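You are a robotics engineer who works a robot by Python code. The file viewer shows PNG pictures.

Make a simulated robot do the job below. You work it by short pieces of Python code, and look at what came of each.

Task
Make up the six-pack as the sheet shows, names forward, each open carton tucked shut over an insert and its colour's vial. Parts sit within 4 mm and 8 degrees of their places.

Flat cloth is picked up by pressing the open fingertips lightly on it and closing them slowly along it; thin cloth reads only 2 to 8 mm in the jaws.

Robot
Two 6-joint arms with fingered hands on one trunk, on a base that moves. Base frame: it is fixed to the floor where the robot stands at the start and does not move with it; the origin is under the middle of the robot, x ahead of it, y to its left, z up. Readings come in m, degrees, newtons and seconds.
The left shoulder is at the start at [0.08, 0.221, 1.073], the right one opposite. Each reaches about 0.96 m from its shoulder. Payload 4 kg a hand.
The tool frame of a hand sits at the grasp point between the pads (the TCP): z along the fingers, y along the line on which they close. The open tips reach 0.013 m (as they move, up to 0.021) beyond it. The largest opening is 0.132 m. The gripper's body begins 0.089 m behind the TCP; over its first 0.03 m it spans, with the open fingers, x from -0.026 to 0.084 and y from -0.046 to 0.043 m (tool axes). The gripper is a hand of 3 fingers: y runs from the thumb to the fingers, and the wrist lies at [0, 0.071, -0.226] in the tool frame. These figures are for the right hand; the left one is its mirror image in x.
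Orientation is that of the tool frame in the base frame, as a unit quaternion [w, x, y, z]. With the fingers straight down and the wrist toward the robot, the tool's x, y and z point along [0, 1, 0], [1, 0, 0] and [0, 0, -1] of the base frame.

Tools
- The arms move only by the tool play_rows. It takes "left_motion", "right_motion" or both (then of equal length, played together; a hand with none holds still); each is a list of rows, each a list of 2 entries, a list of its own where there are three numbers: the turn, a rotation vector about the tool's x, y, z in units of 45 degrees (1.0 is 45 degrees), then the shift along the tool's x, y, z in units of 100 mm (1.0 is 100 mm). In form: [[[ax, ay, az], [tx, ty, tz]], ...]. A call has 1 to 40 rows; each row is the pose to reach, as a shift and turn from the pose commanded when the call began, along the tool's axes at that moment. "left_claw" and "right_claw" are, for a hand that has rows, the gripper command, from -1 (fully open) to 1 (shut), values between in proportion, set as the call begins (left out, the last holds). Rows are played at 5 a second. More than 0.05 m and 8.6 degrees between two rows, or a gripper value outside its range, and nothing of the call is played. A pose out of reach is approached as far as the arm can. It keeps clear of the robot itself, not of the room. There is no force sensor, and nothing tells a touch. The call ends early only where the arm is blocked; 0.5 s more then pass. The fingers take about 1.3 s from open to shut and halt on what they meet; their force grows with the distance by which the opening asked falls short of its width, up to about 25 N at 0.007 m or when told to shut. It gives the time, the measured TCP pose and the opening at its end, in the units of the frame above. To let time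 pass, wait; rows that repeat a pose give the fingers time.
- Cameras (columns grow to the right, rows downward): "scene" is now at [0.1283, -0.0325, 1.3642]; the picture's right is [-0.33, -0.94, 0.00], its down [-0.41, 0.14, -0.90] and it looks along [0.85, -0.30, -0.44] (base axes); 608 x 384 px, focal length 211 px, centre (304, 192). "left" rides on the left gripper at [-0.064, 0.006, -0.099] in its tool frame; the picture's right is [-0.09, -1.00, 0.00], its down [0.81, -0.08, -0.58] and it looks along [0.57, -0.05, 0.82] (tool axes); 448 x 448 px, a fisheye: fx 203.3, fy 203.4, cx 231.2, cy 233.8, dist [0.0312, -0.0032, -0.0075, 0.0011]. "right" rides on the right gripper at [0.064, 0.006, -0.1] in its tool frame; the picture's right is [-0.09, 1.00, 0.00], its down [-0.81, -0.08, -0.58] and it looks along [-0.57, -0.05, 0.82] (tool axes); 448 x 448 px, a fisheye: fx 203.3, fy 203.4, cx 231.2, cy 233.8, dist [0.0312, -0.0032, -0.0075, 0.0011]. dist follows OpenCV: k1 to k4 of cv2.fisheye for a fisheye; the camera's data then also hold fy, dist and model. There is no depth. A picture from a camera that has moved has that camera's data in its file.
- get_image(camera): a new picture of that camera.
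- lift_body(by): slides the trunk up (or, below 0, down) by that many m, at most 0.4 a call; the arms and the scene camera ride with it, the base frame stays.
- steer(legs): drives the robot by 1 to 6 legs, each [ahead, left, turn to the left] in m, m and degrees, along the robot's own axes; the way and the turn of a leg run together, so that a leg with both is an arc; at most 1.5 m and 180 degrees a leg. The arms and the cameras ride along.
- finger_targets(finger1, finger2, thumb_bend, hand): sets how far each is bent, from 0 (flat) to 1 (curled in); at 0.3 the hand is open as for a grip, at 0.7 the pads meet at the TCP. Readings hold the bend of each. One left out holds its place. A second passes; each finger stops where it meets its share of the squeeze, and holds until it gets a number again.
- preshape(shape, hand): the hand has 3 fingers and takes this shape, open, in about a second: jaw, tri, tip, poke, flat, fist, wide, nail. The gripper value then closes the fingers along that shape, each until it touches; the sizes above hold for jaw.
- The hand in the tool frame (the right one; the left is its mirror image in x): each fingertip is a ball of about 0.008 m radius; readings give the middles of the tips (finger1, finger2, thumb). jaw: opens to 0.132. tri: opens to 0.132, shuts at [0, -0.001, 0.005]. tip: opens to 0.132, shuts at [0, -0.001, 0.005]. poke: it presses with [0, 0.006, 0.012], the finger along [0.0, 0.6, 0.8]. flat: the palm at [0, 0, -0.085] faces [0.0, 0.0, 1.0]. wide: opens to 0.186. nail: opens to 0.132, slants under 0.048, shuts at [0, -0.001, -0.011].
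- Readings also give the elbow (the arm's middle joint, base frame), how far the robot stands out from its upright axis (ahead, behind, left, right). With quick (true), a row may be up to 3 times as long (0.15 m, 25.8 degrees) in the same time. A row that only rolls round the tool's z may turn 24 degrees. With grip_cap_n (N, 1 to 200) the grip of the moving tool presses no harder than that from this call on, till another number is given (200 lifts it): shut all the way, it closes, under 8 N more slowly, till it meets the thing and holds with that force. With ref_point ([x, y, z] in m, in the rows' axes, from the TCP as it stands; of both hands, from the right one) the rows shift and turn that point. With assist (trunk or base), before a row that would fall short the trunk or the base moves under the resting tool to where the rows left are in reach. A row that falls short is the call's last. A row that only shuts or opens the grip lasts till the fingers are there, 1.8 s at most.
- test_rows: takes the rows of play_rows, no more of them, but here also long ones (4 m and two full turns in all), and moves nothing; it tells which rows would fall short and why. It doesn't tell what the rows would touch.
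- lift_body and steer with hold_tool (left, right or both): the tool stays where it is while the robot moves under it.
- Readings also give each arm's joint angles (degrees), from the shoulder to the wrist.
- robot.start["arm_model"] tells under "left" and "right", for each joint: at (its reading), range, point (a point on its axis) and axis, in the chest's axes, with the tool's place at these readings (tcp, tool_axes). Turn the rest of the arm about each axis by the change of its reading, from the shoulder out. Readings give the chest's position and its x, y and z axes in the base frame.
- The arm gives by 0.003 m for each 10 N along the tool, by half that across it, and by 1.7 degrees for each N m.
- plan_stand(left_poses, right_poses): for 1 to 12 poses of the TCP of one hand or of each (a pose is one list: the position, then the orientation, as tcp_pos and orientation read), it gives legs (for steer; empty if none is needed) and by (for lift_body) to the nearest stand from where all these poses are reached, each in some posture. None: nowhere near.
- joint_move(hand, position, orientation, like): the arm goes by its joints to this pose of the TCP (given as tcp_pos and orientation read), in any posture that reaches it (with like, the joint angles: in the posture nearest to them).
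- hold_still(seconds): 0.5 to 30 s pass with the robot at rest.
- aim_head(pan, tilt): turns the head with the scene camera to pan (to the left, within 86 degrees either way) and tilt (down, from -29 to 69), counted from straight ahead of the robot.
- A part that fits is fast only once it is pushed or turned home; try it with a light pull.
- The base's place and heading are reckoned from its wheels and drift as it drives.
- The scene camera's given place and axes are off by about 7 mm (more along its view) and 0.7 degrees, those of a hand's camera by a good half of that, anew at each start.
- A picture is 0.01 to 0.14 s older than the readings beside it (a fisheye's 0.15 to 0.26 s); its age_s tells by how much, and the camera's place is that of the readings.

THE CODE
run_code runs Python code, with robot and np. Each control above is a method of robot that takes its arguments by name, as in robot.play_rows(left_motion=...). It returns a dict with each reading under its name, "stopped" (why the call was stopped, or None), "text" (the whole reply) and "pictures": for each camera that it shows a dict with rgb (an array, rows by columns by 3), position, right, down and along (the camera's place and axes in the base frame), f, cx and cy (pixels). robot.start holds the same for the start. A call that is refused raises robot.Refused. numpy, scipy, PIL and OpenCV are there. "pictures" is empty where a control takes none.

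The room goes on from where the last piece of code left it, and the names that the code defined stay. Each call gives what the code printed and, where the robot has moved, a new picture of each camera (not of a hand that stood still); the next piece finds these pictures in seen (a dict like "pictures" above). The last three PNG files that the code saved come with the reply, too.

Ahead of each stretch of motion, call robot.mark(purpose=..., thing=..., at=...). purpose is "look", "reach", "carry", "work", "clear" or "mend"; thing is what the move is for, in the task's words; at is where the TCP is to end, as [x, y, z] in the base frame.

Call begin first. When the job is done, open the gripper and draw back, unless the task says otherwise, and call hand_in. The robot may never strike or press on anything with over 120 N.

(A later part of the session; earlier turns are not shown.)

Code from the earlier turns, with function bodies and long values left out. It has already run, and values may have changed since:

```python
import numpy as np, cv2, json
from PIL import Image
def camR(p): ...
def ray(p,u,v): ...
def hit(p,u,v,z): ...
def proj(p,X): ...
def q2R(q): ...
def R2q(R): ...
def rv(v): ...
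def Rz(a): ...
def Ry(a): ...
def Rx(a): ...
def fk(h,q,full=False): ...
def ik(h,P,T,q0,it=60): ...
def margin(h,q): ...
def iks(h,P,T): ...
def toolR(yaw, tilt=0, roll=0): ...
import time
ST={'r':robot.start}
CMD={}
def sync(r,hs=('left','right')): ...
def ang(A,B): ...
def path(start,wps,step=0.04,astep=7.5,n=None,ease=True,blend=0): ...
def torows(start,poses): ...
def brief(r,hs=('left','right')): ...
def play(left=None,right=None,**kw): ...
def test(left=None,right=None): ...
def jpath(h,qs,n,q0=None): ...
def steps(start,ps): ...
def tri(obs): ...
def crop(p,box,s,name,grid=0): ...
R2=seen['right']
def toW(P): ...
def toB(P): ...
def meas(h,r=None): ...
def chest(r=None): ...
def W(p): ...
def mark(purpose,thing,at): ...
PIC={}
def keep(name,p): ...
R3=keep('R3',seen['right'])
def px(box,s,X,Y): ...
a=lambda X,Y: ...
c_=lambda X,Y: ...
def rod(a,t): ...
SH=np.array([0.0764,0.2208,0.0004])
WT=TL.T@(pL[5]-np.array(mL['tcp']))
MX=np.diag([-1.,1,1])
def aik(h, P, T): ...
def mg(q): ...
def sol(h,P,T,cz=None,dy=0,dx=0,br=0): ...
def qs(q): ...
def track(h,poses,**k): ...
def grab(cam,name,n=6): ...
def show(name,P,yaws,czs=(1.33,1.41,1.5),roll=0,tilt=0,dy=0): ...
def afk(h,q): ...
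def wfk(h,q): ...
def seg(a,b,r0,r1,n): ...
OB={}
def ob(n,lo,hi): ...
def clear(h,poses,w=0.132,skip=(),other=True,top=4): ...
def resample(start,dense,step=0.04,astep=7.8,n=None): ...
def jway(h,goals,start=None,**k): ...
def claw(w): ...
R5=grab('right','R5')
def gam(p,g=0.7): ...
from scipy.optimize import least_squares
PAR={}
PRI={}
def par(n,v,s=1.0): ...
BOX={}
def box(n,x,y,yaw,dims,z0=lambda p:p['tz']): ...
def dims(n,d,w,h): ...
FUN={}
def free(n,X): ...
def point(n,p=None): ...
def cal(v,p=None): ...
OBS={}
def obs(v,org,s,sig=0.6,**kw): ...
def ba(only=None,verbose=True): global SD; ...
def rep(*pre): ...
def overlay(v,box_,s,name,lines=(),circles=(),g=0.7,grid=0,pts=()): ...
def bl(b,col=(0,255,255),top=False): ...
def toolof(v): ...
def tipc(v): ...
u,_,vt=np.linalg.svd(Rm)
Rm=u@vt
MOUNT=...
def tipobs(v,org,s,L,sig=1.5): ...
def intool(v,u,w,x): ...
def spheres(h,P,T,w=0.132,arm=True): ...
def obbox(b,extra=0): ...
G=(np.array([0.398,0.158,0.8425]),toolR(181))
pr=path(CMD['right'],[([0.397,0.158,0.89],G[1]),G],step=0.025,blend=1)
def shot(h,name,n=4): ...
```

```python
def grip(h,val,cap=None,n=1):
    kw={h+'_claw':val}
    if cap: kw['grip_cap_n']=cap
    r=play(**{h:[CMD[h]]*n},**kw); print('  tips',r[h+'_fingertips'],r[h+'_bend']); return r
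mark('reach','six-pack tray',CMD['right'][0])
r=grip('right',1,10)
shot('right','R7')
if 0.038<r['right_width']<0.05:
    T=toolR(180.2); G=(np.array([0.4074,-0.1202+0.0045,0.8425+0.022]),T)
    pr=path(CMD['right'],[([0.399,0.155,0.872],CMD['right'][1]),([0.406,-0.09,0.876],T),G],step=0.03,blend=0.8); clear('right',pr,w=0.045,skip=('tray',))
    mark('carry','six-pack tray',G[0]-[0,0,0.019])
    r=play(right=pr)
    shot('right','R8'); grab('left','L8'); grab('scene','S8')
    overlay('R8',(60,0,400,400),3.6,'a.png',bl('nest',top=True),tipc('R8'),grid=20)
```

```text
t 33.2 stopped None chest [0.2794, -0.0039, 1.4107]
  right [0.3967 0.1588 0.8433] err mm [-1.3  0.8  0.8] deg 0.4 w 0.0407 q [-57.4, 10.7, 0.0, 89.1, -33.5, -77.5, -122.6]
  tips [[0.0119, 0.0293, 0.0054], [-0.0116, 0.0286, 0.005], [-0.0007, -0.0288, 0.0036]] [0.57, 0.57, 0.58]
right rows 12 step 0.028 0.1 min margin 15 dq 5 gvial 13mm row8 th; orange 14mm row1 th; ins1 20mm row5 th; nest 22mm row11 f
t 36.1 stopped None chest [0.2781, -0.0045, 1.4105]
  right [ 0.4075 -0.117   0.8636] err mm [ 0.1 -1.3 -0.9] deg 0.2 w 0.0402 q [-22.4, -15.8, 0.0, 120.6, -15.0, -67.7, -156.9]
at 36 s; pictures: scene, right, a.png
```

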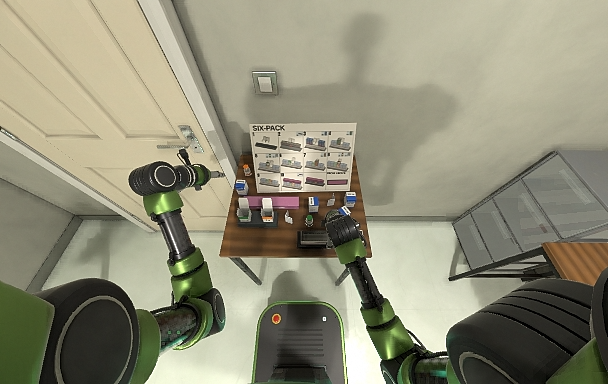

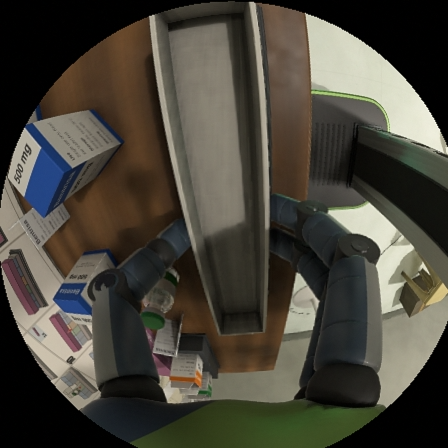

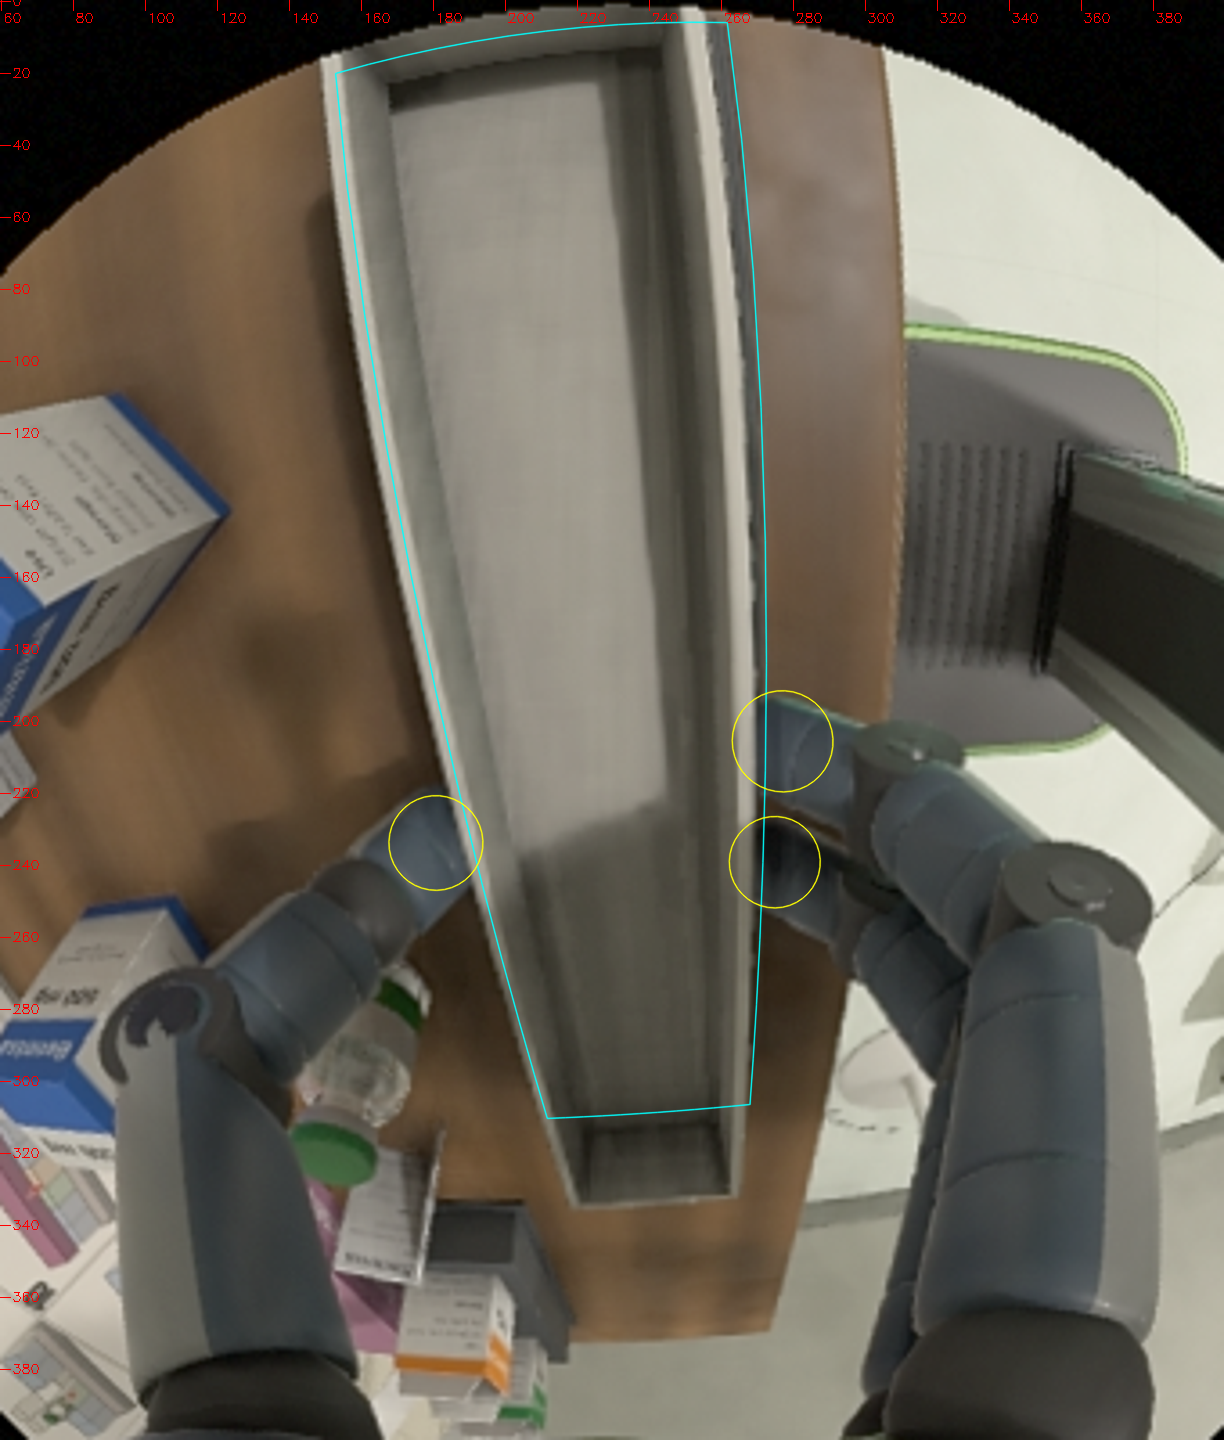

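```python
PIC['R2']=W(R2); PIC['R2']['cam']='right'
a1=crop(gam(PIC['R2'],0.6),(70,190,250,290),7.5,None,10)
a2=crop(gam(R3,0.6),(130,310,250,410),5.6,None,10); a3=crop(gam(PIC['L8'],0.6),(325,320,445,420),5.6,None,10)
Image.fromarray(np.vstack([a1[:,:1344],np.hstack([a2,a3])[:,:1344]])).save('a.png')
a1=crop(gam(PIC['S5'],0.6),(285,222,375,262),15,None,10); a2=crop(gam(PIC['S8'],0.6),(285,222,375,262),15,None,10)
Image.fromarray(np.vstack([a1,a2])).save('b.png')
a1=crop(gam(PIC['R8'],0.6),(0,70,170,330),4.5,None,20);a2=crop(gam(PIC['R8'],0.6),(140,280,290,410),5,None,20)
im=np.zeros((a1.shape[0],a1.shape[1]+a2.shape[1],3),np.uint8); im[:,:a1.shape[1]]=a1; im[:a2.shape[0],a1.shape[1]:]=a2
a3=crop(gam(PIC['R8'],0.6),(140,0,290,104),5,None,20); im[650:650+a3.shape[0],a1.shape[1]:]=a3
Image.fromarray(im).save('c.png')
```

```text
at 36 s; pictures: a.png, b.png, c.png
```

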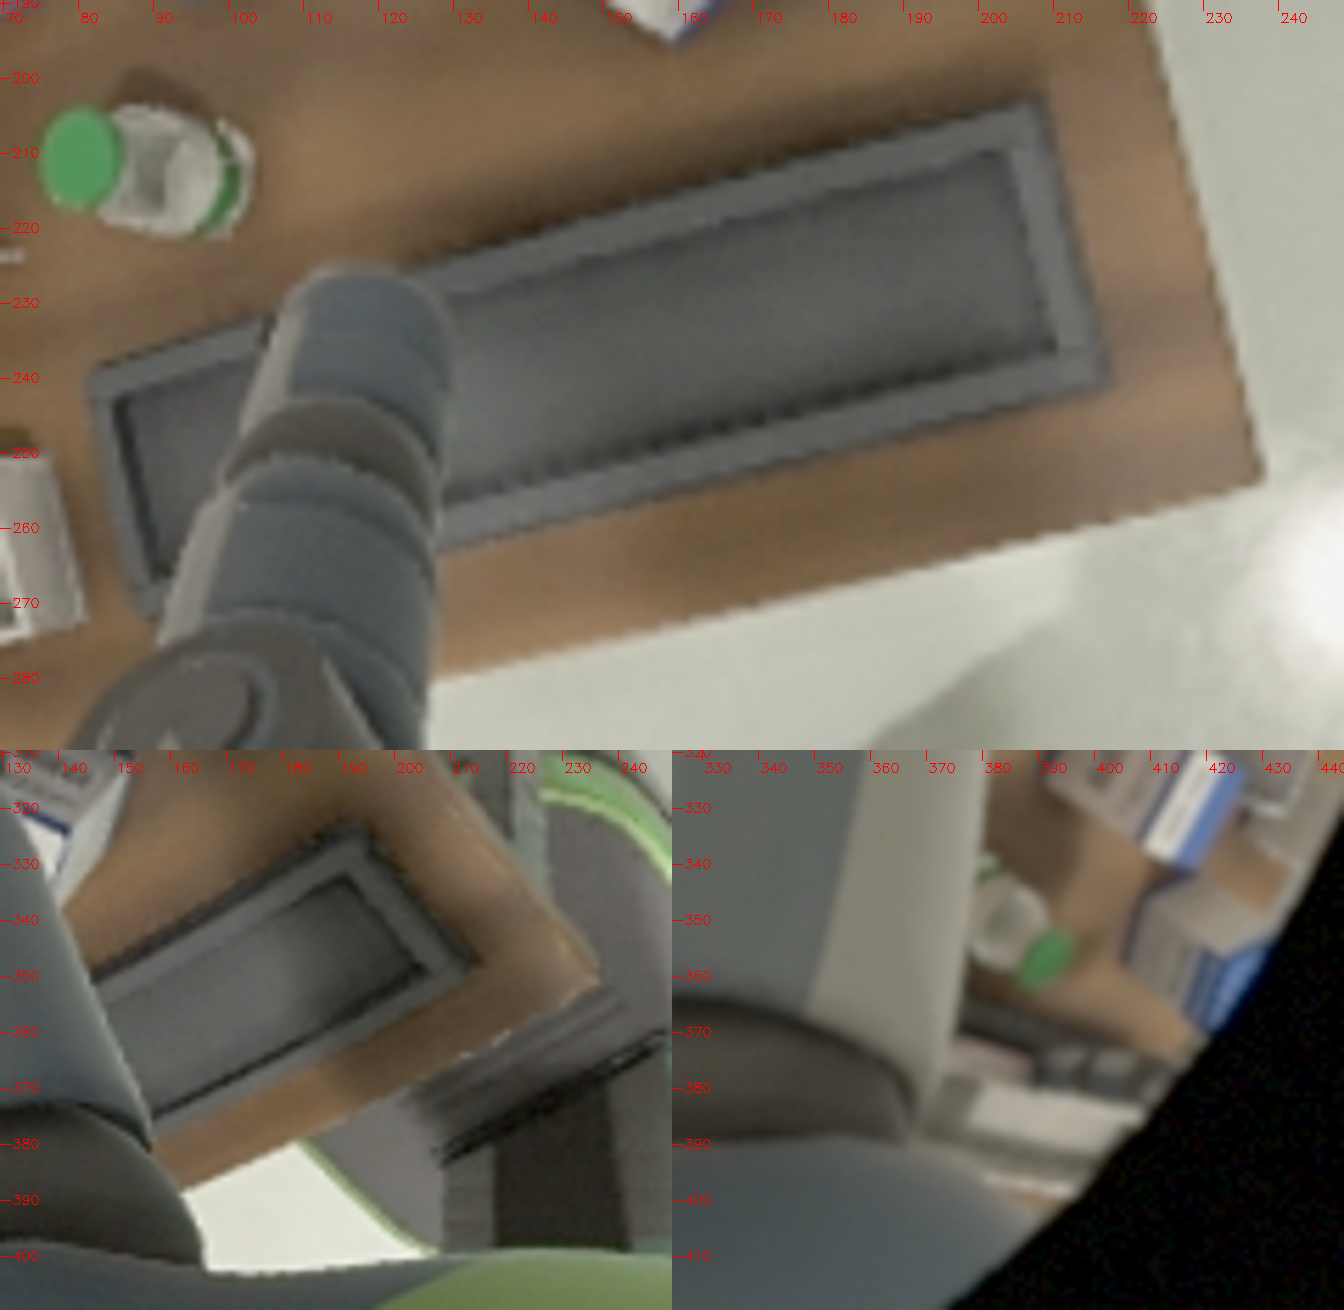

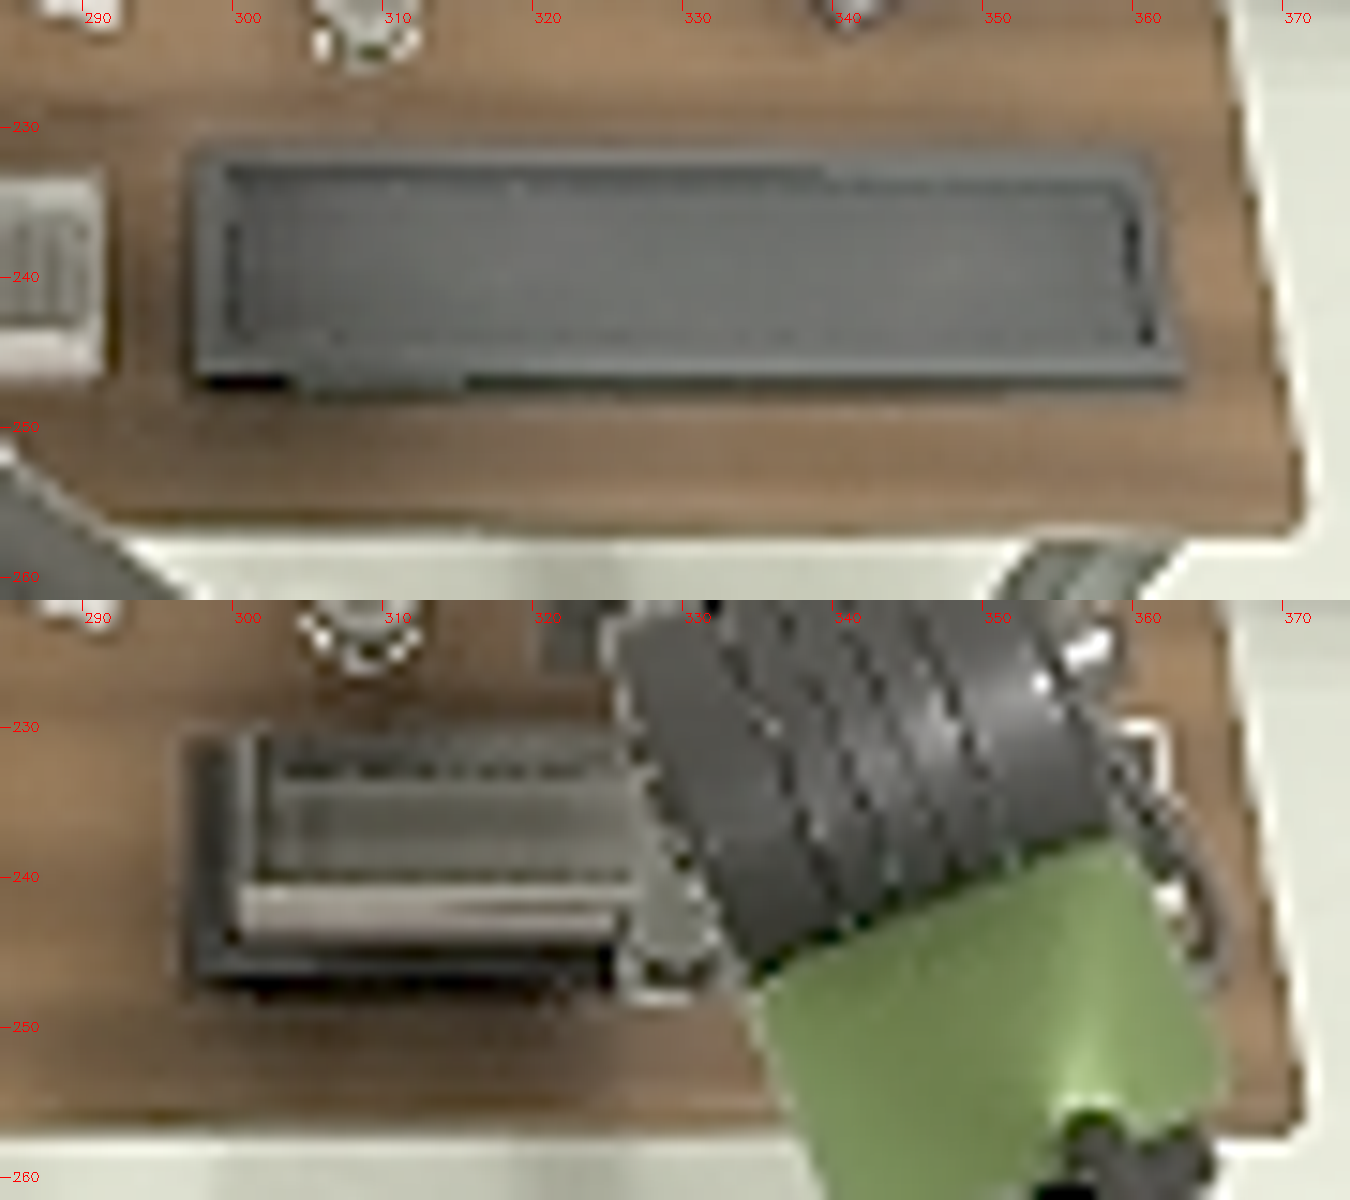

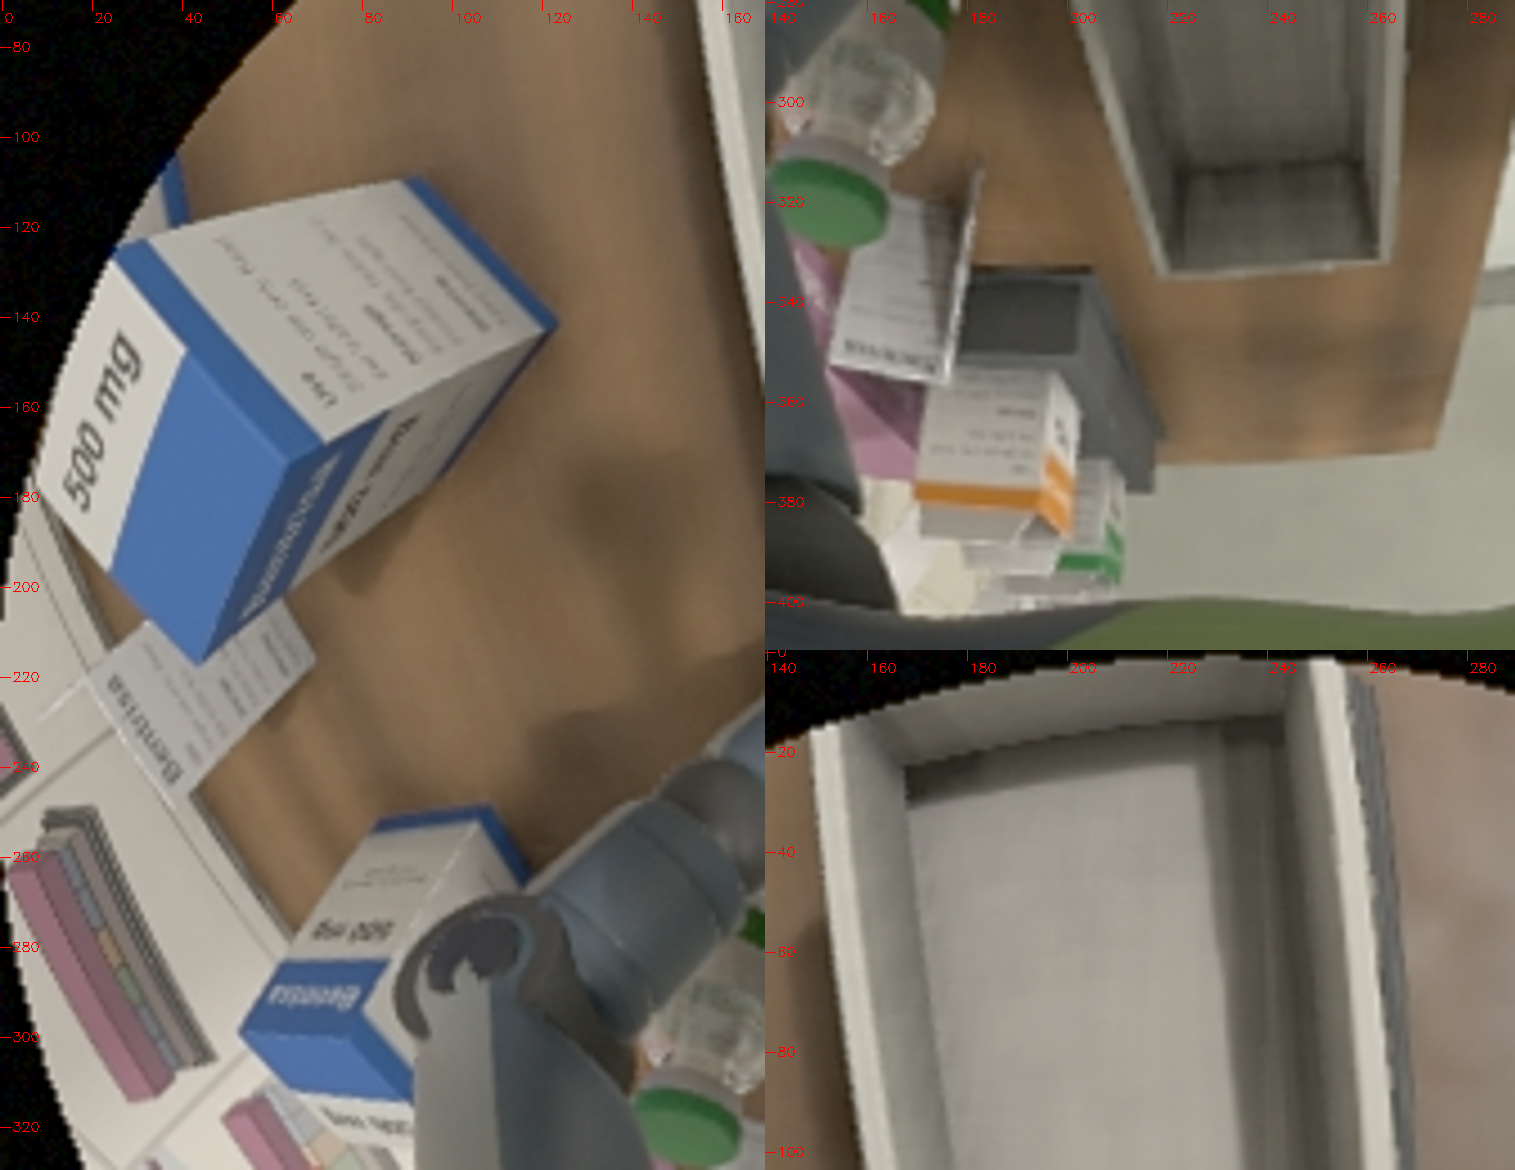

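```python
HELD={}
def held(n,d,X,yaw=0):
    for k in range(3): par(f'{n}.p{k}',X[k],0.02); par(f'{n}.r{k}',np.radians(yaw) if k==2 else 0,0.1)
    HELD[n]=d
def hpose(n,p=None):
    p=p or PAR; r=np.array([p[f'{n}.r{k}'] for k in range(3)]); a=np.linalg.norm(r)
    return np.array([p[f'{n}.p{k}'] for k in range(3)]),(rod(r/a,a) if a>1e-12 else np.eye(3))
def point(n,p=None):
    p=p or PAR
    if n in FUN: return FUN[n](p)
    b,c=n.split('.'); d=HELD[b] if b in HELD else BOX[b][0]
    t=p[d+'.t'] if c[-1]=='i' else 0
    l=np.array([(p[d+'.d']/2-t)*(1 if c[0]=='B' else -1),(p[d+'.w']/2-t)*(1 if c[1]=='L' else -1),p[d+'.h'] if c[2]=='T' else t])
    if b in HELD: X,R=hpose(b,p); return X+R@l
    a=p[b+'.a']; return np.array([p[b+'.x']+np.cos(a)*l[0]-np.sin(a)*l[1],p[b+'.y']+np.sin(a)*l[0]+np.cos(a)*l[1],BOX[b][1](p)+l[2]])
LOBS={}
def viewpar(v,st=0.0007,sr=0.003):
    if v+'.t0' not in PAR:
        for k in range(3): par(f'{v}.t{k}',0,st); par(f'{v}.r{k}',0,sr)
def obs(v,org,s,sig=0.6,off=(0,0),**kw):
    viewpar(v); OBS.setdefault(v,{})
    for n,(X,Y) in kw.items(): OBS[v][n.replace('_','.')]=(*px(org,s,X-off[0],Y-off[1]),sig)
def lobs(v,org,s,A,B,pts,sig=0.6,off=(0,0)):
    viewpar(v); OBS.setdefault(v,{}); q=dict(PIC[v]); q['right'],q['down'],q['along']=np.eye(3)
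    for X,Y in pts: LOBS.setdefault(v,[]).append((A,B,ray(q,*px(org,s,X-off[0],Y-off[1])),sig))
def ba(only=None,views=None,verbose=True):
    V=[v for v in OBS if views is None or v in views]
    isview=lambda n:n.split('.')[0] in PIC
    names=[n for n in PAR if (only is None or only(n) or isview(n)) and (not isview(n) or n.split('.')[0] in V)]; x0=np.array([PAR[n] for n in names])
    m=np.array([PRI[n][0] for n in names]); sg=np.array([PRI[n][1] for n in names])
    need=set(n for v in V for n in OBS[v])|set(n for v in V for l in LOBS.get(v,[]) for n in l[:2])
    rob=lambda z,nz:z*np.sqrt(8*(np.sqrt(1+nz**2/4)-1))/nz
    def res(x,det=False):
        p=dict(PAR); p.update(zip(names,x)); out=[]; D={}
        pts={n:point(n,p) for n in need}
        for v in V:
            o=OBS[v]; cv=cal(v,p); D[v]={}
            if o:
                U=np.array(list(o.values())); e=proj(cv,[pts[n] for n in o])-U[:,:2]; D[v].update(zip(o,e))
                z=e/U[:,2:3]; out.append(rob(z,np.linalg.norm(z,axis=1,keepdims=True)+1e-6).ravel())
            L=LOBS.get(v)
            if L:
                N=np.cross(np.array([pts[l[0]] for l in L])-cv['position'],np.array([pts[l[1]] for l in L])-cv['position']); N/=np.linalg.norm(N,axis=1,keepdims=True)
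                e=np.sum((N@camR(cv))*np.array([l[2] for l in L]),1)*cv['f']; D[v].update({'%s-%s#%d'%(l[0],l[1],i):np.array([e[i],0]) for i,l in enumerate(L)})
                z=e/np.array([l[3] for l in L]); out.append(rob(z,np.abs(z)+1e-6))
        return D if det else np.r_[np.concatenate(out),(x-m)/sg]
    s=least_squares(res,x0,x_scale=np.minimum(sg,0.005),method='trf',max_nfev=25,ftol=1e-5,diff_step=None); PAR.update(zip(names,s.x))
    SD.update(zip(names,np.sqrt(np.diag(np.linalg.pinv(s.jac.T@s.jac)))))
    if verbose:
        for v,d in res(s.x,True).items():
            if d: print(v,'rms %.2f'%np.sqrt(np.mean(np.square(list(d.values())))),{n:np.round(e,1).tolist() for n,e in d.items() if np.linalg.norm(e)>1.4})
par('nest.t',0.009,0.003); par('tray.t',0.002,0.001)
viewpar('R2',0.015,0.025)
obs('R2',(0,10),5,0.7,table_BRT=(930,170),table_FLT=(100,1455),b3_FLT=(663,805),b3_FRT=(745,890),b3_BRT=(830,793),b3_BLT=(747,717),b3_BRB=(872,850),b3_FRB=(798,928),b4_BLT=(760,535),b4_BRT=(868,510),b4_FRB=(921,688),b4_FLB=(823,714),b2_FRT=(442,720),b2_BRT=(362,760),b2_BLT=(378,860),b2_FLB=(550,860),b2_BLB=(473,897),lid_BRT=(343,772),sheetBL=(120,868))
obs('R2',(70,190),7.5,gcap=(80,158),nest_BRT=(1033,100),nest_FRT=(1100,375),nest_BLT=(88,372),nest_BRTi=(1003,150),nest_FRTi=(1058,352),nest_BLTi=(113,397),table_FRT=(1266,480))
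obs('R3',(130,310),5.6,0.7,off=(0,750),nest_BRTi=(347,875),nest_FRTi=(430,970),nest_BRT=(355,828),nest_FRT=(468,965),table_FRT=(603,978))
obs('R5',(50,0),6.5,nest_BLTi=(757,240),nest_FLTi=(1078,180))
for n in('nest.BRT','nest.BLT','nest.FLB'): OBS['S3'].pop(n)
obs('S5',(285,222),15,0.5,nest_BLT=(195,148),nest_BRT=(1155,148),nest_FRT=(1185,373),nest_FLT=(190,373),table_FRT=(1310,520))
obs('R8',(0,70),4.5,b3_BRT=(113,248),b3_FRT=(288,460),b3_FLT=(198,664),b3_BLT=(33,485),b3_BRB=(417,176),b3_FRB=(558,323),b2_FRT=(238,1032),b2_FRB=(378,818),b2_FLB=(488,805))
held('trayH','tray',[0.4074,-0.12,0.841])
obs('R8',(140,280),5,off=(765,0),table_FLT=(1434,448),trayH_BLT=(1163,279),trayH_FLT=(1389,262),orange_FRT=(1040,505),orange_BRT=(917,503),orange_FLT=(1073,535))
obs('R8',(140,0),5,off=(765,650),trayH_BRBi=(905,765),trayH_FRBi=(1283,714))
lobs('R8',(140,0),5,'trayH.BLT','trayH.BRT',[(810,735),(862,1160)],off=(765,650)); lobs('R8',(140,0),5,'trayH.FLT','trayH.FRT',[(1333,665),(1385,1160)],off=(765,650))
lobs('R8',(60,0),3.6,'trayH.BLT','trayH.BRT',[(440,750)]); lobs('R8',(60,0),3.6,'trayH.FLT','trayH.FRT',[(755,750)])
obs('S8',(285,222),15,0.5,off=(0,600),trayH_BRT=(1168,720),trayH_FLT=(240,890),trayH_BLT=(240,735),nest_FLT=(190,973))
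obs('R5',(50,0),6.5,tray_BRBi=(868,445),tray_FRBi=(1112,410))
t0=time.time(); ba(); print(time.time()-t0); rep('right','left','scene','tz','tray','nest','trayH','c','b1','b2','b3','b4','orange','hz','gcap','R8')
```

```text
S3 rms 0.43 {'b3.FLT': [0.7, -1.4]}
R4 rms 0.67 {'lid.BRT': [0.8, 1.4], 'lid.FLT': [-1.5, -0.6], 'lid.BRB': [-0.2, -1.7], 'tipR42': [-1.5, 1.5]}
R5 rms 0.85 {'tipR51': [-1.3, -1.2], 'tipR52': [-3.5, 2.5], 'tray.FRBi': [2.0, -1.2]}
L5 rms 0.65 {'b1.FLT': [1.7, -1.0], 'lid.FLT': [-0.3, 1.5], 'tipL52': [0.6, 1.3]}
R3 rms 0.65 {'nest.FRT': [0.7, 1.4], 'nest.BRTi': [0.1, -1.8]}
R2 rms 0.43 {}
S5 rms 0.22 {}
R8 rms 0.50 {'b3.BRT': [-1.4, 0.0]}
S8 rms 0.34 {}
5.453933238983154
right t0=2.0(0.5) r0=-0.2(0.1) t1=-4.0(0.5) r1=0.4(0.1) t2=3.2(0.8) r2=0.2(0.1)
left t0=3.4(1.1) r0=0.1(0.3) t1=2.1(0.8) r1=-0.2(0.3) t2=4.4(0.9) r2=-0.1(0.2)
scene t0=6.6(4.8) r0=-0.0(0.3) t1=-2.9(4.9) r1=0.5(0.3) t2=16.1(2.5) r2=-0.5(0.2)
tz =816.2(1.2)
tray d=44.1(0.5) w=239.1(1.1) h=29.2(1.1) x=397.6(0.7) y=153.5(0.8) a=1.3(0.2) t=2.3(0.4)
nest d=64.2(0.6) w=259.7(1.0) h=11.1(1.1) x=407.4(0.7) y=-120.8(0.7) a=0.3(0.2) t=8.8(0.3)
trayH p0=405.7(0.7) r0=0.6(0.4) p1=-121.1(1.0) r1=0.1(0.6) p2=838.3(1.4) r2=0.9(0.2)
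c d=38.0(0.3) w=38.3(0.3) h=66.4(0.5)
b1 x=634.5(1.0) y=261.1(1.0) a=-3.3(1.0)
b2 x=550.5(0.7) y=-53.9(0.6) a=94.0(0.5)
b3 x=504.1(0.8) y=-176.3(0.7) a=-56.9(0.4)
b4 x=576.0(1.2) y=-212.0(1.0) a=-1.3(1.4)
orange x=492.7(0.7) y=130.5(0.7) a=0.5(0.6)
hz =5.3(0.6)
gcap 0=479.8(0.8) 1=-37.0(0.8) 2=873.5(1.6)
R8 t0=0.5(0.6) r0=-0.2(0.1) t1=1.2(0.6) r1=0.1(0.1) t2=0.4(0.6) r2=-0.0(0.1)
at 36 s; pictures: none, as the robot has not moved
```

```python
P,T=CMD['right']; T2=Rz(-0.6)@T; P2=P+[0.0016,0.0003,0]
pr=[(P2-[0,0,0.004],T2),(P2-[0,0,0.010],T2),(P2-[0,0,0.015],T2),(P2-[0,0,0.0185],T2)]
mark('carry','six-pack tray',pr[-1][0])
r=play(right=pr); shot('right','R9'); grab('scene','S9')
a1=overlay('R9',(130,0,300,350),4,None,bl('nest',top=True),grid=20); a2=crop(gam(PIC['R8']),(130,0,300,350),4,None,20)
Image.fromarray(np.hstack([a1,a2])).save('a.png')
crop(gam(PIC['S9'],0.6),(285,222,375,262),15,'b.png',10)
```

```text
t 37.2 stopped None chest [0.2773, -0.0031, 1.4103]
  right [ 0.4082 -0.1153  0.8506] err mm [-0.8  0.1  4.6] deg 0.3 w 0.0406 q [-22.6, -15.7, 0.0, 118.2, -15.9, -65.6, -155.4]
at 37 s; pictures: scene, right, a.png, b.png
```

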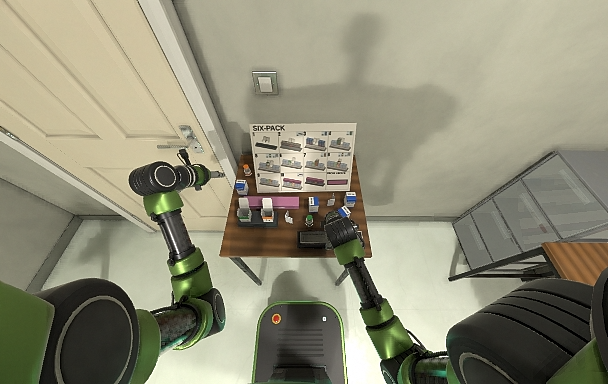

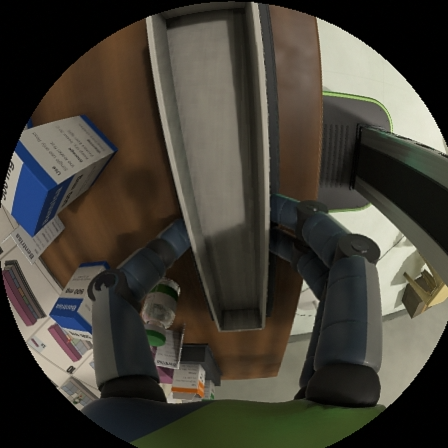

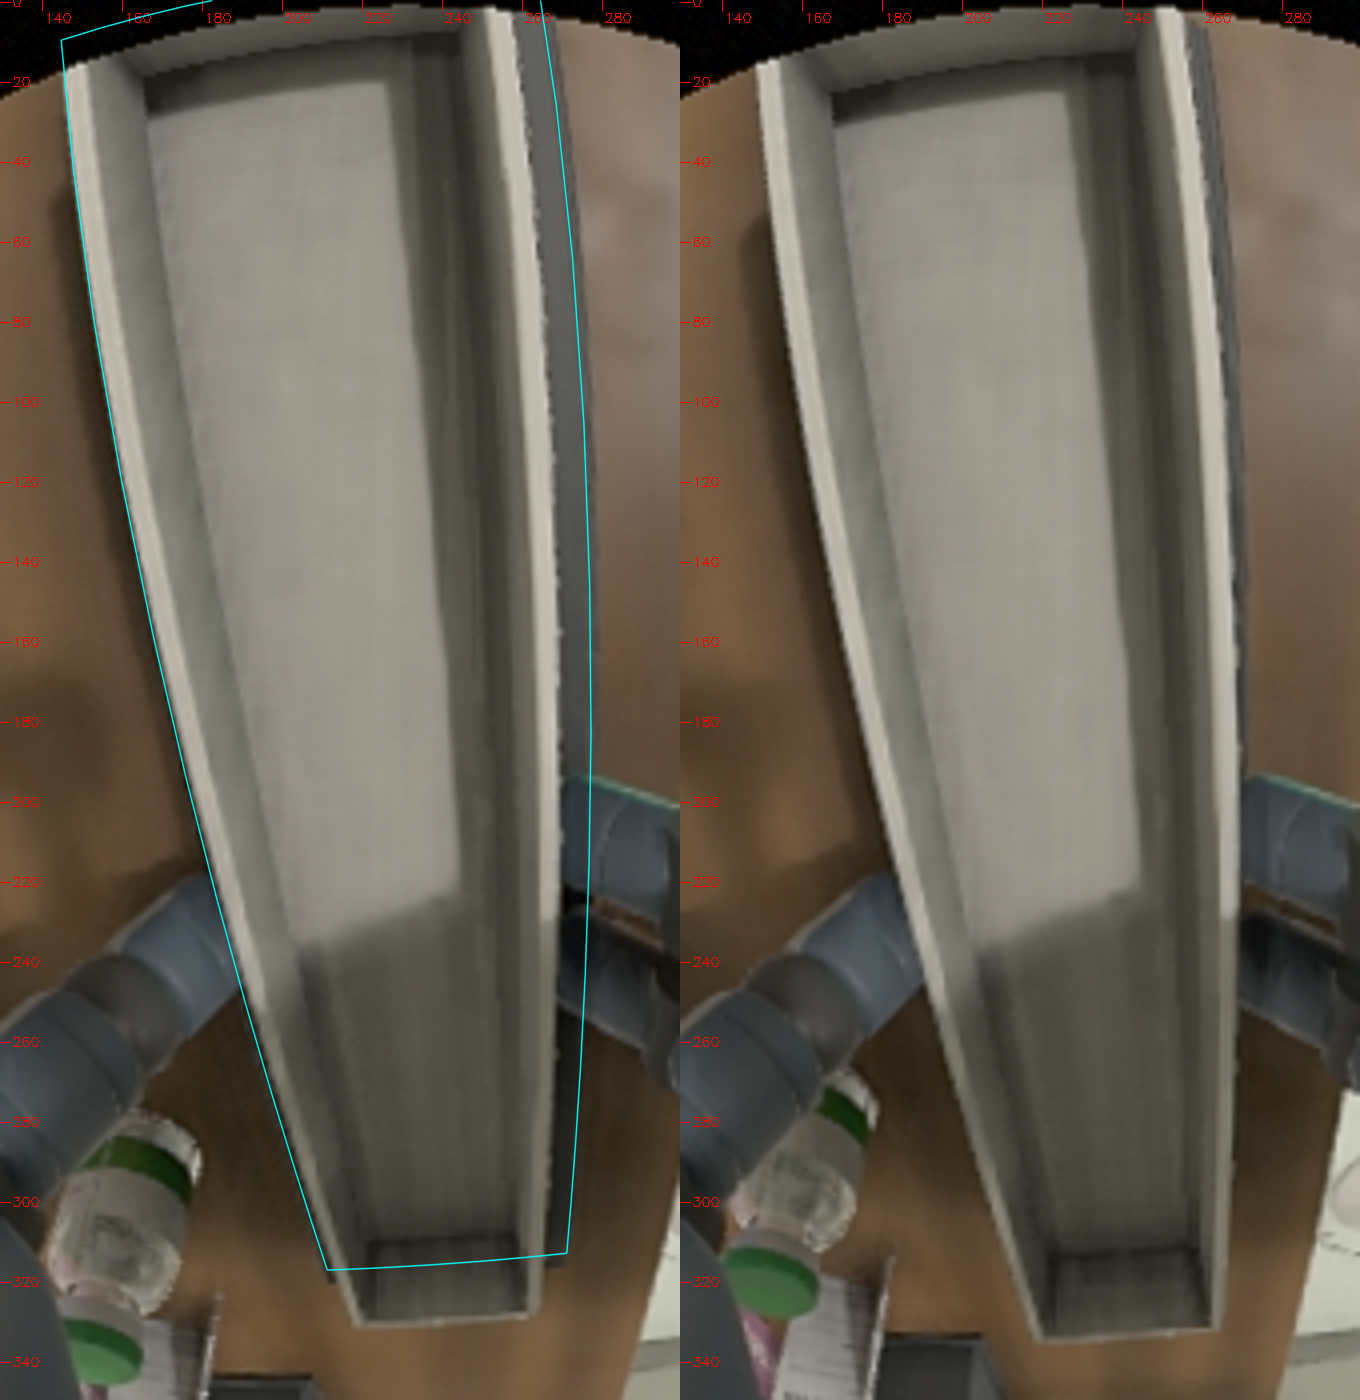

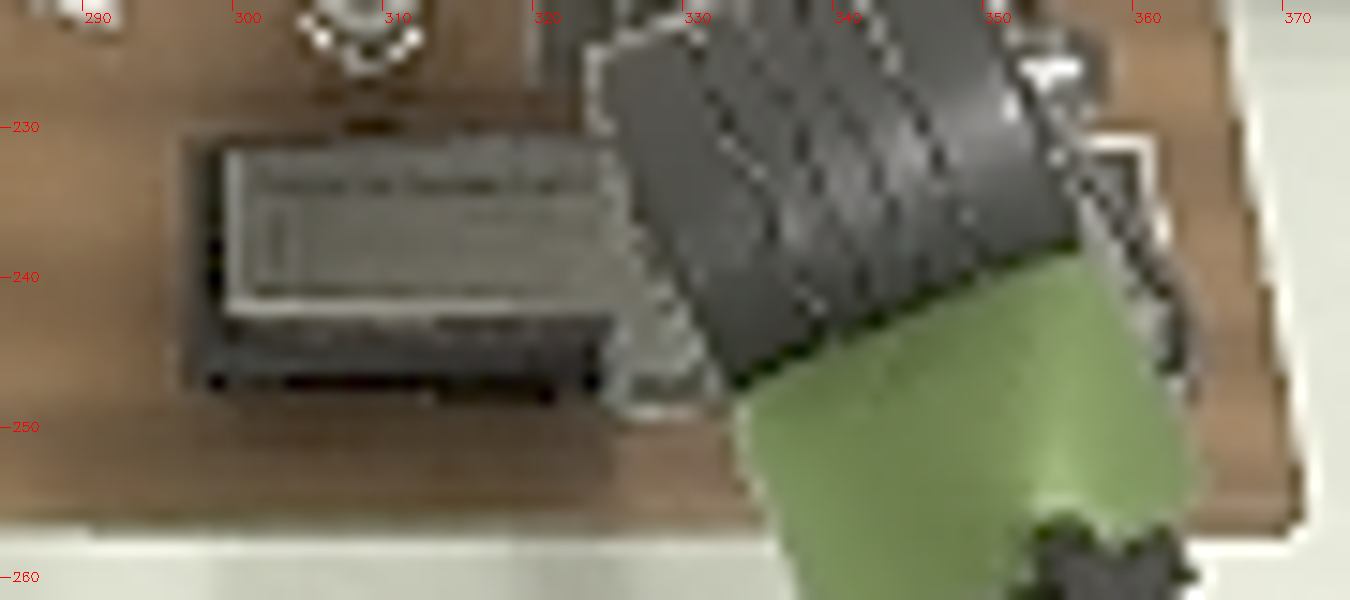

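```python
ims=[]
for v in('R8','R9'):
    ims.append(np.hstack([crop(gam(PIC[v],0.6),(140,0,280,60),6,None,10),crop(gam(PIC[v],0.6),(195,290,285,350),6,None,10)]))
ims.append(np.hstack([crop(gam(PIC['R9'],0.6),(0,105,130,240),5.3,None,10)[:700,:680],crop(gam(PIC['R9'],0.6),(150,280,290,420),5,None,10)]))
Image.fromarray(np.vstack(ims)).save('a.png')
```

```text
at 37 s; pictures: a.png
```

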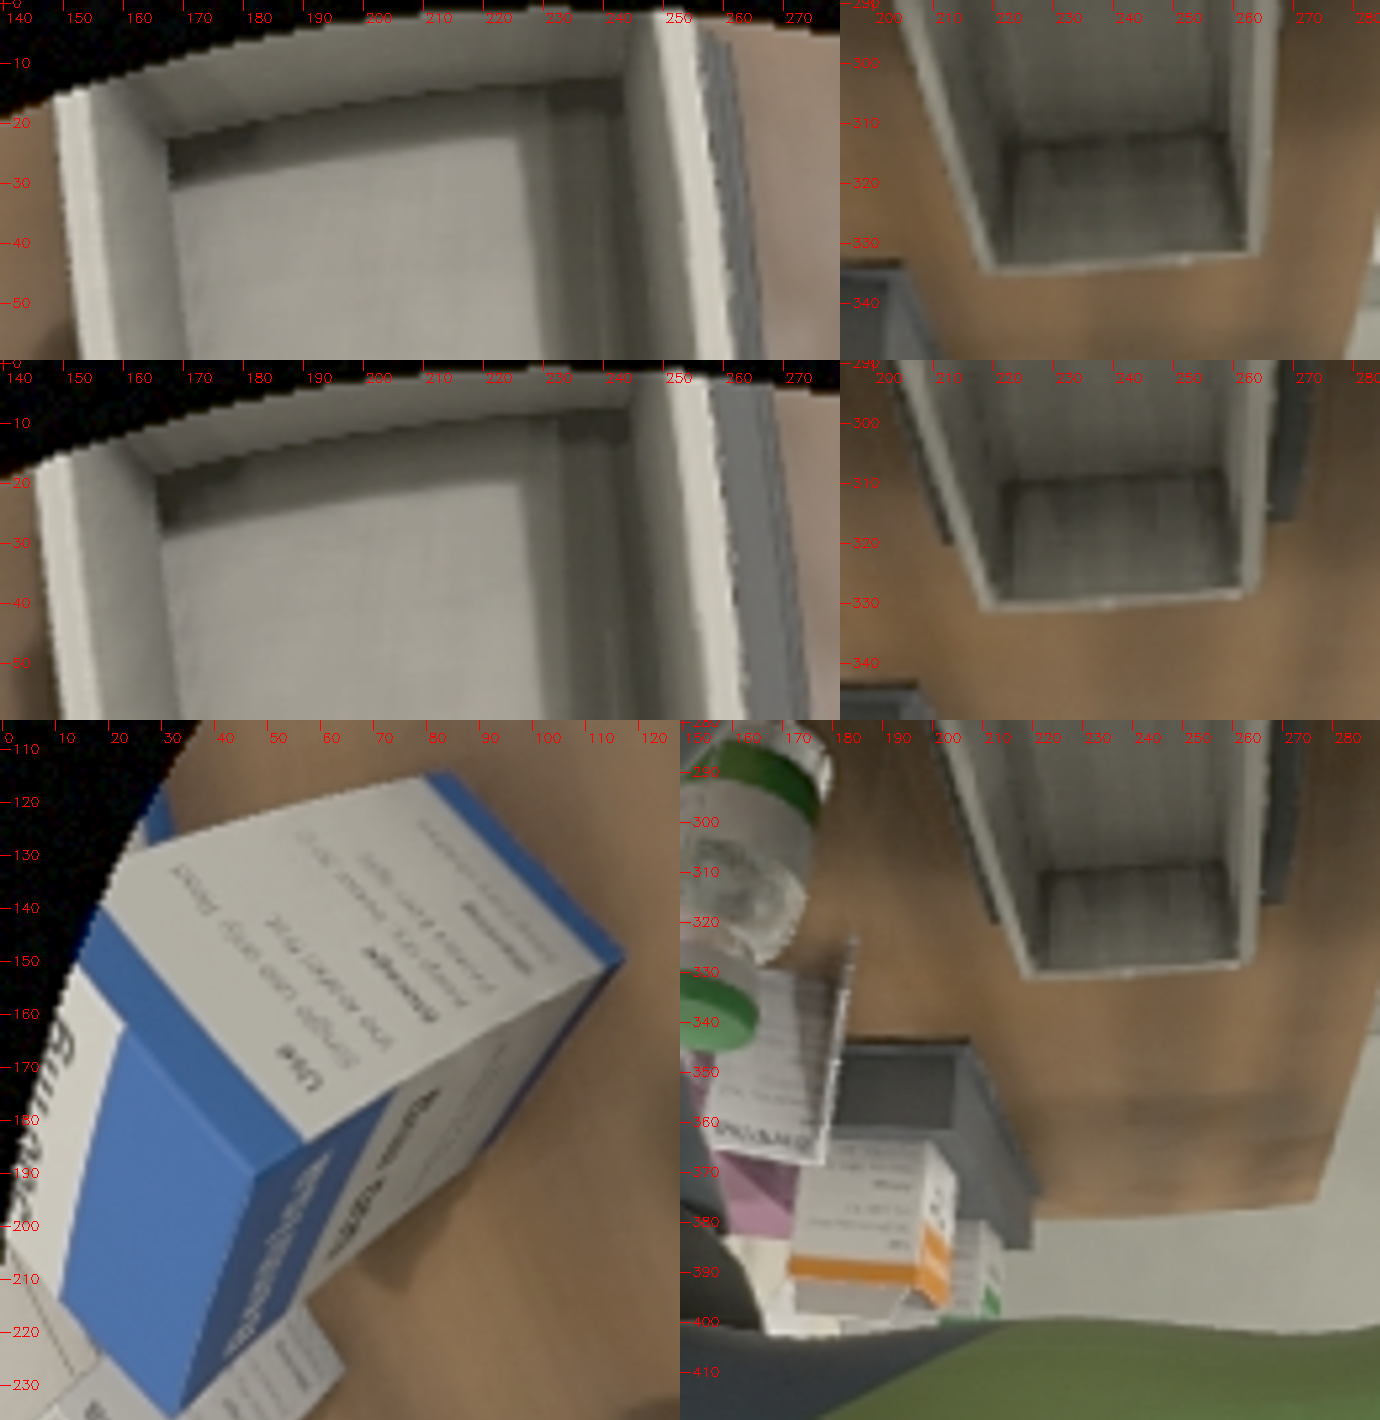

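```python
held('trayI','tray',[0.4074,-0.12,0.825])
obs('R8',(140,0),6,trayH_BRBi=(167,140),trayH_FRBi=(622,77)); obs('R8',(195,290),6,off=(840,0),trayH_BLT=(982,278),trayH_FLT=(1262,260),trayH_BLBi=(1008,147),trayH_FLBi=(1228,134))
obs('R9',(140,0),6,off=(0,360),trayI_BRBi=(158,476),trayI_FRBi=(628,406)); obs('R9',(195,290),6,off=(840,360),trayI_BLT=(982,614),trayI_FLT=(1255,598),trayI_BLBi=(1008,484),trayI_FLBi=(1225,470))
lobs('R9',(140,0),6,'trayI.BLT','trayI.BRT',[(37,465),(62,710)],off=(0,360)); lobs('R9',(140,0),6,'trayI.FLT','trayI.FRT',[(708,385),(745,710)],off=(0,360))
lobs('R9',(130,0),4,'trayI.BLT','trayI.BRT',[(208,875)]); lobs('R9',(130,0),4,'trayI.FLT','trayI.FRT',[(561,750)])
obs('R9',(0,105),5.3,off=(0,720),b3_BRB=(450,771),b3_FRB=(627,960),b3_FRT=(257,1180),b3_FLT=(172,1417))
obs('R9',(150,280),5,off=(680,720),table_FLT=(1316,1200),orange_BRT=(789,1277),orange_FRT=(918,1283))
obs('S9',(285,222),15,0.5,trayI_BLT=(225,145),trayI_FLT=(225,313),trayI_BRT=(1152,133),table_FRT=(1310,520),nest_FLT=(190,373))
par('nestb.e',0.002,0.002); par('nestb.h',0.004,0.002)
for cn in('FL','FR','BL','BR'):
    def f(p,cn=cn):
        l=np.array([(p['nest.d']/2+p['nestb.e'])*(1 if cn[0]=='B' else -1),(p['nest.w']/2+p['nestb.e'])*(1 if cn[1]=='L' else -1),p['nestb.h']]); return np.array([p['nest.x'],p['nest.y'],p['tz']])+rod([0,0,1],p['nest.a'])@l
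    FUN['nb'+cn]=f
obs('R5',(50,0),6.5,nbBL=(714,337),nbFL=(1168,258)); obs('R9',(195,290),6,off=(840,360),nbBL=(943,545),nbFL=(1297,520))
lobs('R9',(140,0),6,'nbFL','nbFR',[(773,400),(810,710)],off=(0,360)); lobs('R8',(140,0),6,'nbFL','nbFR',[(733,55),(767,350)])
lobs('R9',(130,0),4,'nbFL','nbFR',[(595,500),(595,750)])
ba(); rep('right','tz','tray','nest','nestb','trayH','trayI')
for n in('trayH','trayI'): print(n,[point(n+'.'+c) for c in('FLB','BLB','FRB','BRB')])
print([point('nest.'+c) for c in('FLTi','BLTi','FRTi','BRTi')])
```

```text
S3 rms 0.44 {'b3.FLT': [0.8, -1.4]}
R4 rms 0.63 {'lid.BRT': [0.7, 1.3], 'lid.FLT': [-1.4, -0.7], 'lid.BRB': [-0.3, -1.7]}
R5 rms 0.74 {'tipR51': [-1.1, -1.1], 'tipR52': [-2.4, 2.3], 'tray.FRBi': [1.4, -1.2]}
L5 rms 0.71 {'b1.FLT': [1.8, -0.9], 'lid.FLT': [-0.2, 1.7], 'tray.BLT': [0.5, -1.4]}
R3 rms 0.60 {'nest.FRT': [0.3, 1.6]}
R2 rms 0.51 {'nest.BLT': [-1.5, 0.5]}
S5 rms 0.16 {}
R8 rms 0.50 {}
S8 rms 0.37 {}
R9 rms 0.54 {'nbBL': [-0.9, -1.2], 'nbFL': [1.4, -1.2], 'trayI.BLT-trayI.BRT#4': [-1.6, 0.0]}
S9 rms 0.26 {}
right t0=1.7(0.5) r0=-0.2(0.1) t1=-4.1(0.4) r1=0.4(0.1) t2=2.3(0.7) r2=0.1(0.1)
tz =818.2(1.0)
tray d=44.6(0.3) w=240.2(0.9) h=26.5(0.4) x=398.4(0.7) y=153.7(0.8) a=1.4(0.2) t=3.1(0.2)
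nest d=62.7(0.6) w=260.2(0.9) h=13.0(1.1) x=408.0(0.6) y=-119.4(0.6) a=0.3(0.1) t=8.8(0.3)
nestb e=2.5(0.4) h=7.5(0.8)
trayH p0=405.9(0.6) r0=0.9(0.3) p1=-119.2(0.8) r1=0.6(0.6) p2=841.9(1.1) r2=0.9(0.2)
trayI p0=407.8(0.6) r0=-2.3(0.3) p1=-121.7(0.8) r1=0.4(0.6) p2=827.9(1.1) r2=0.1(0.2)
trayH [array([0.3816, 0.0005, 0.8441]), array([0.4262, 0.0013, 0.8437]), array([ 0.3855, -0.2396,  0.8402]), array([ 0.4302, -0.2389,  0.8397])]
trayI [array([ 0.3852, -0.0018,  0.8232]), array([ 0.4298, -0.0017,  0.8229]), array([ 0.3857, -0.2418,  0.8329]), array([ 0.4303, -0.2417,  0.8326])]
[array([0.3848, 0.0018, 0.8313]), array([0.43  , 0.002 , 0.8313]), array([ 0.3859, -0.2409,  0.8313]), array([ 0.4311, -0.2407,  0.8313])]
at 37 s; pictures: none, as the robot has not moved
```

```python
P,T=CMD['right']; T2=Rx(2.0)@Rz(0.15)@T
pr=[(P+[0,0.001,0.004],T),(P+[0,0.0028,0.0045],Rx(0.8)@T),(P+[0,0.0028,0.002],T2),(P+[0,0.0026,-0.0008],T2)]
mark('mend','six-pack tray',pr[-1][0])
r=play(right=pr); shot('right','R10'); grab('scene','S10')
ims=[np.hstack([crop(gam(PIC['R10'],0.6),(140,0,280,60),6,None,10),crop(gam(PIC['R10'],0.6),(195,290,285,350),6,None,10)])]
ims.append(np.hstack([crop(gam(PIC['R10'],0.6),(0,105,130,240),5.3,None,10)[:700,:680],crop(gam(PIC['R10'],0.6),(150,280,290,420),5,None,10)]))
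Image.fromarray(np.vstack(ims)).save('a.png')
```

```text
t 38.3 stopped None chest [0.2792, -0.004, 1.4104]
  right [ 0.4084 -0.1133  0.847 ] err mm [-0.6 -0.5  1.8] deg 0.2 w 0.0407 q [-21.8, -16.0, 0.0, 118.0, -14.2, -64.4, -155.4]
at 38 s; pictures: scene, a.png
```

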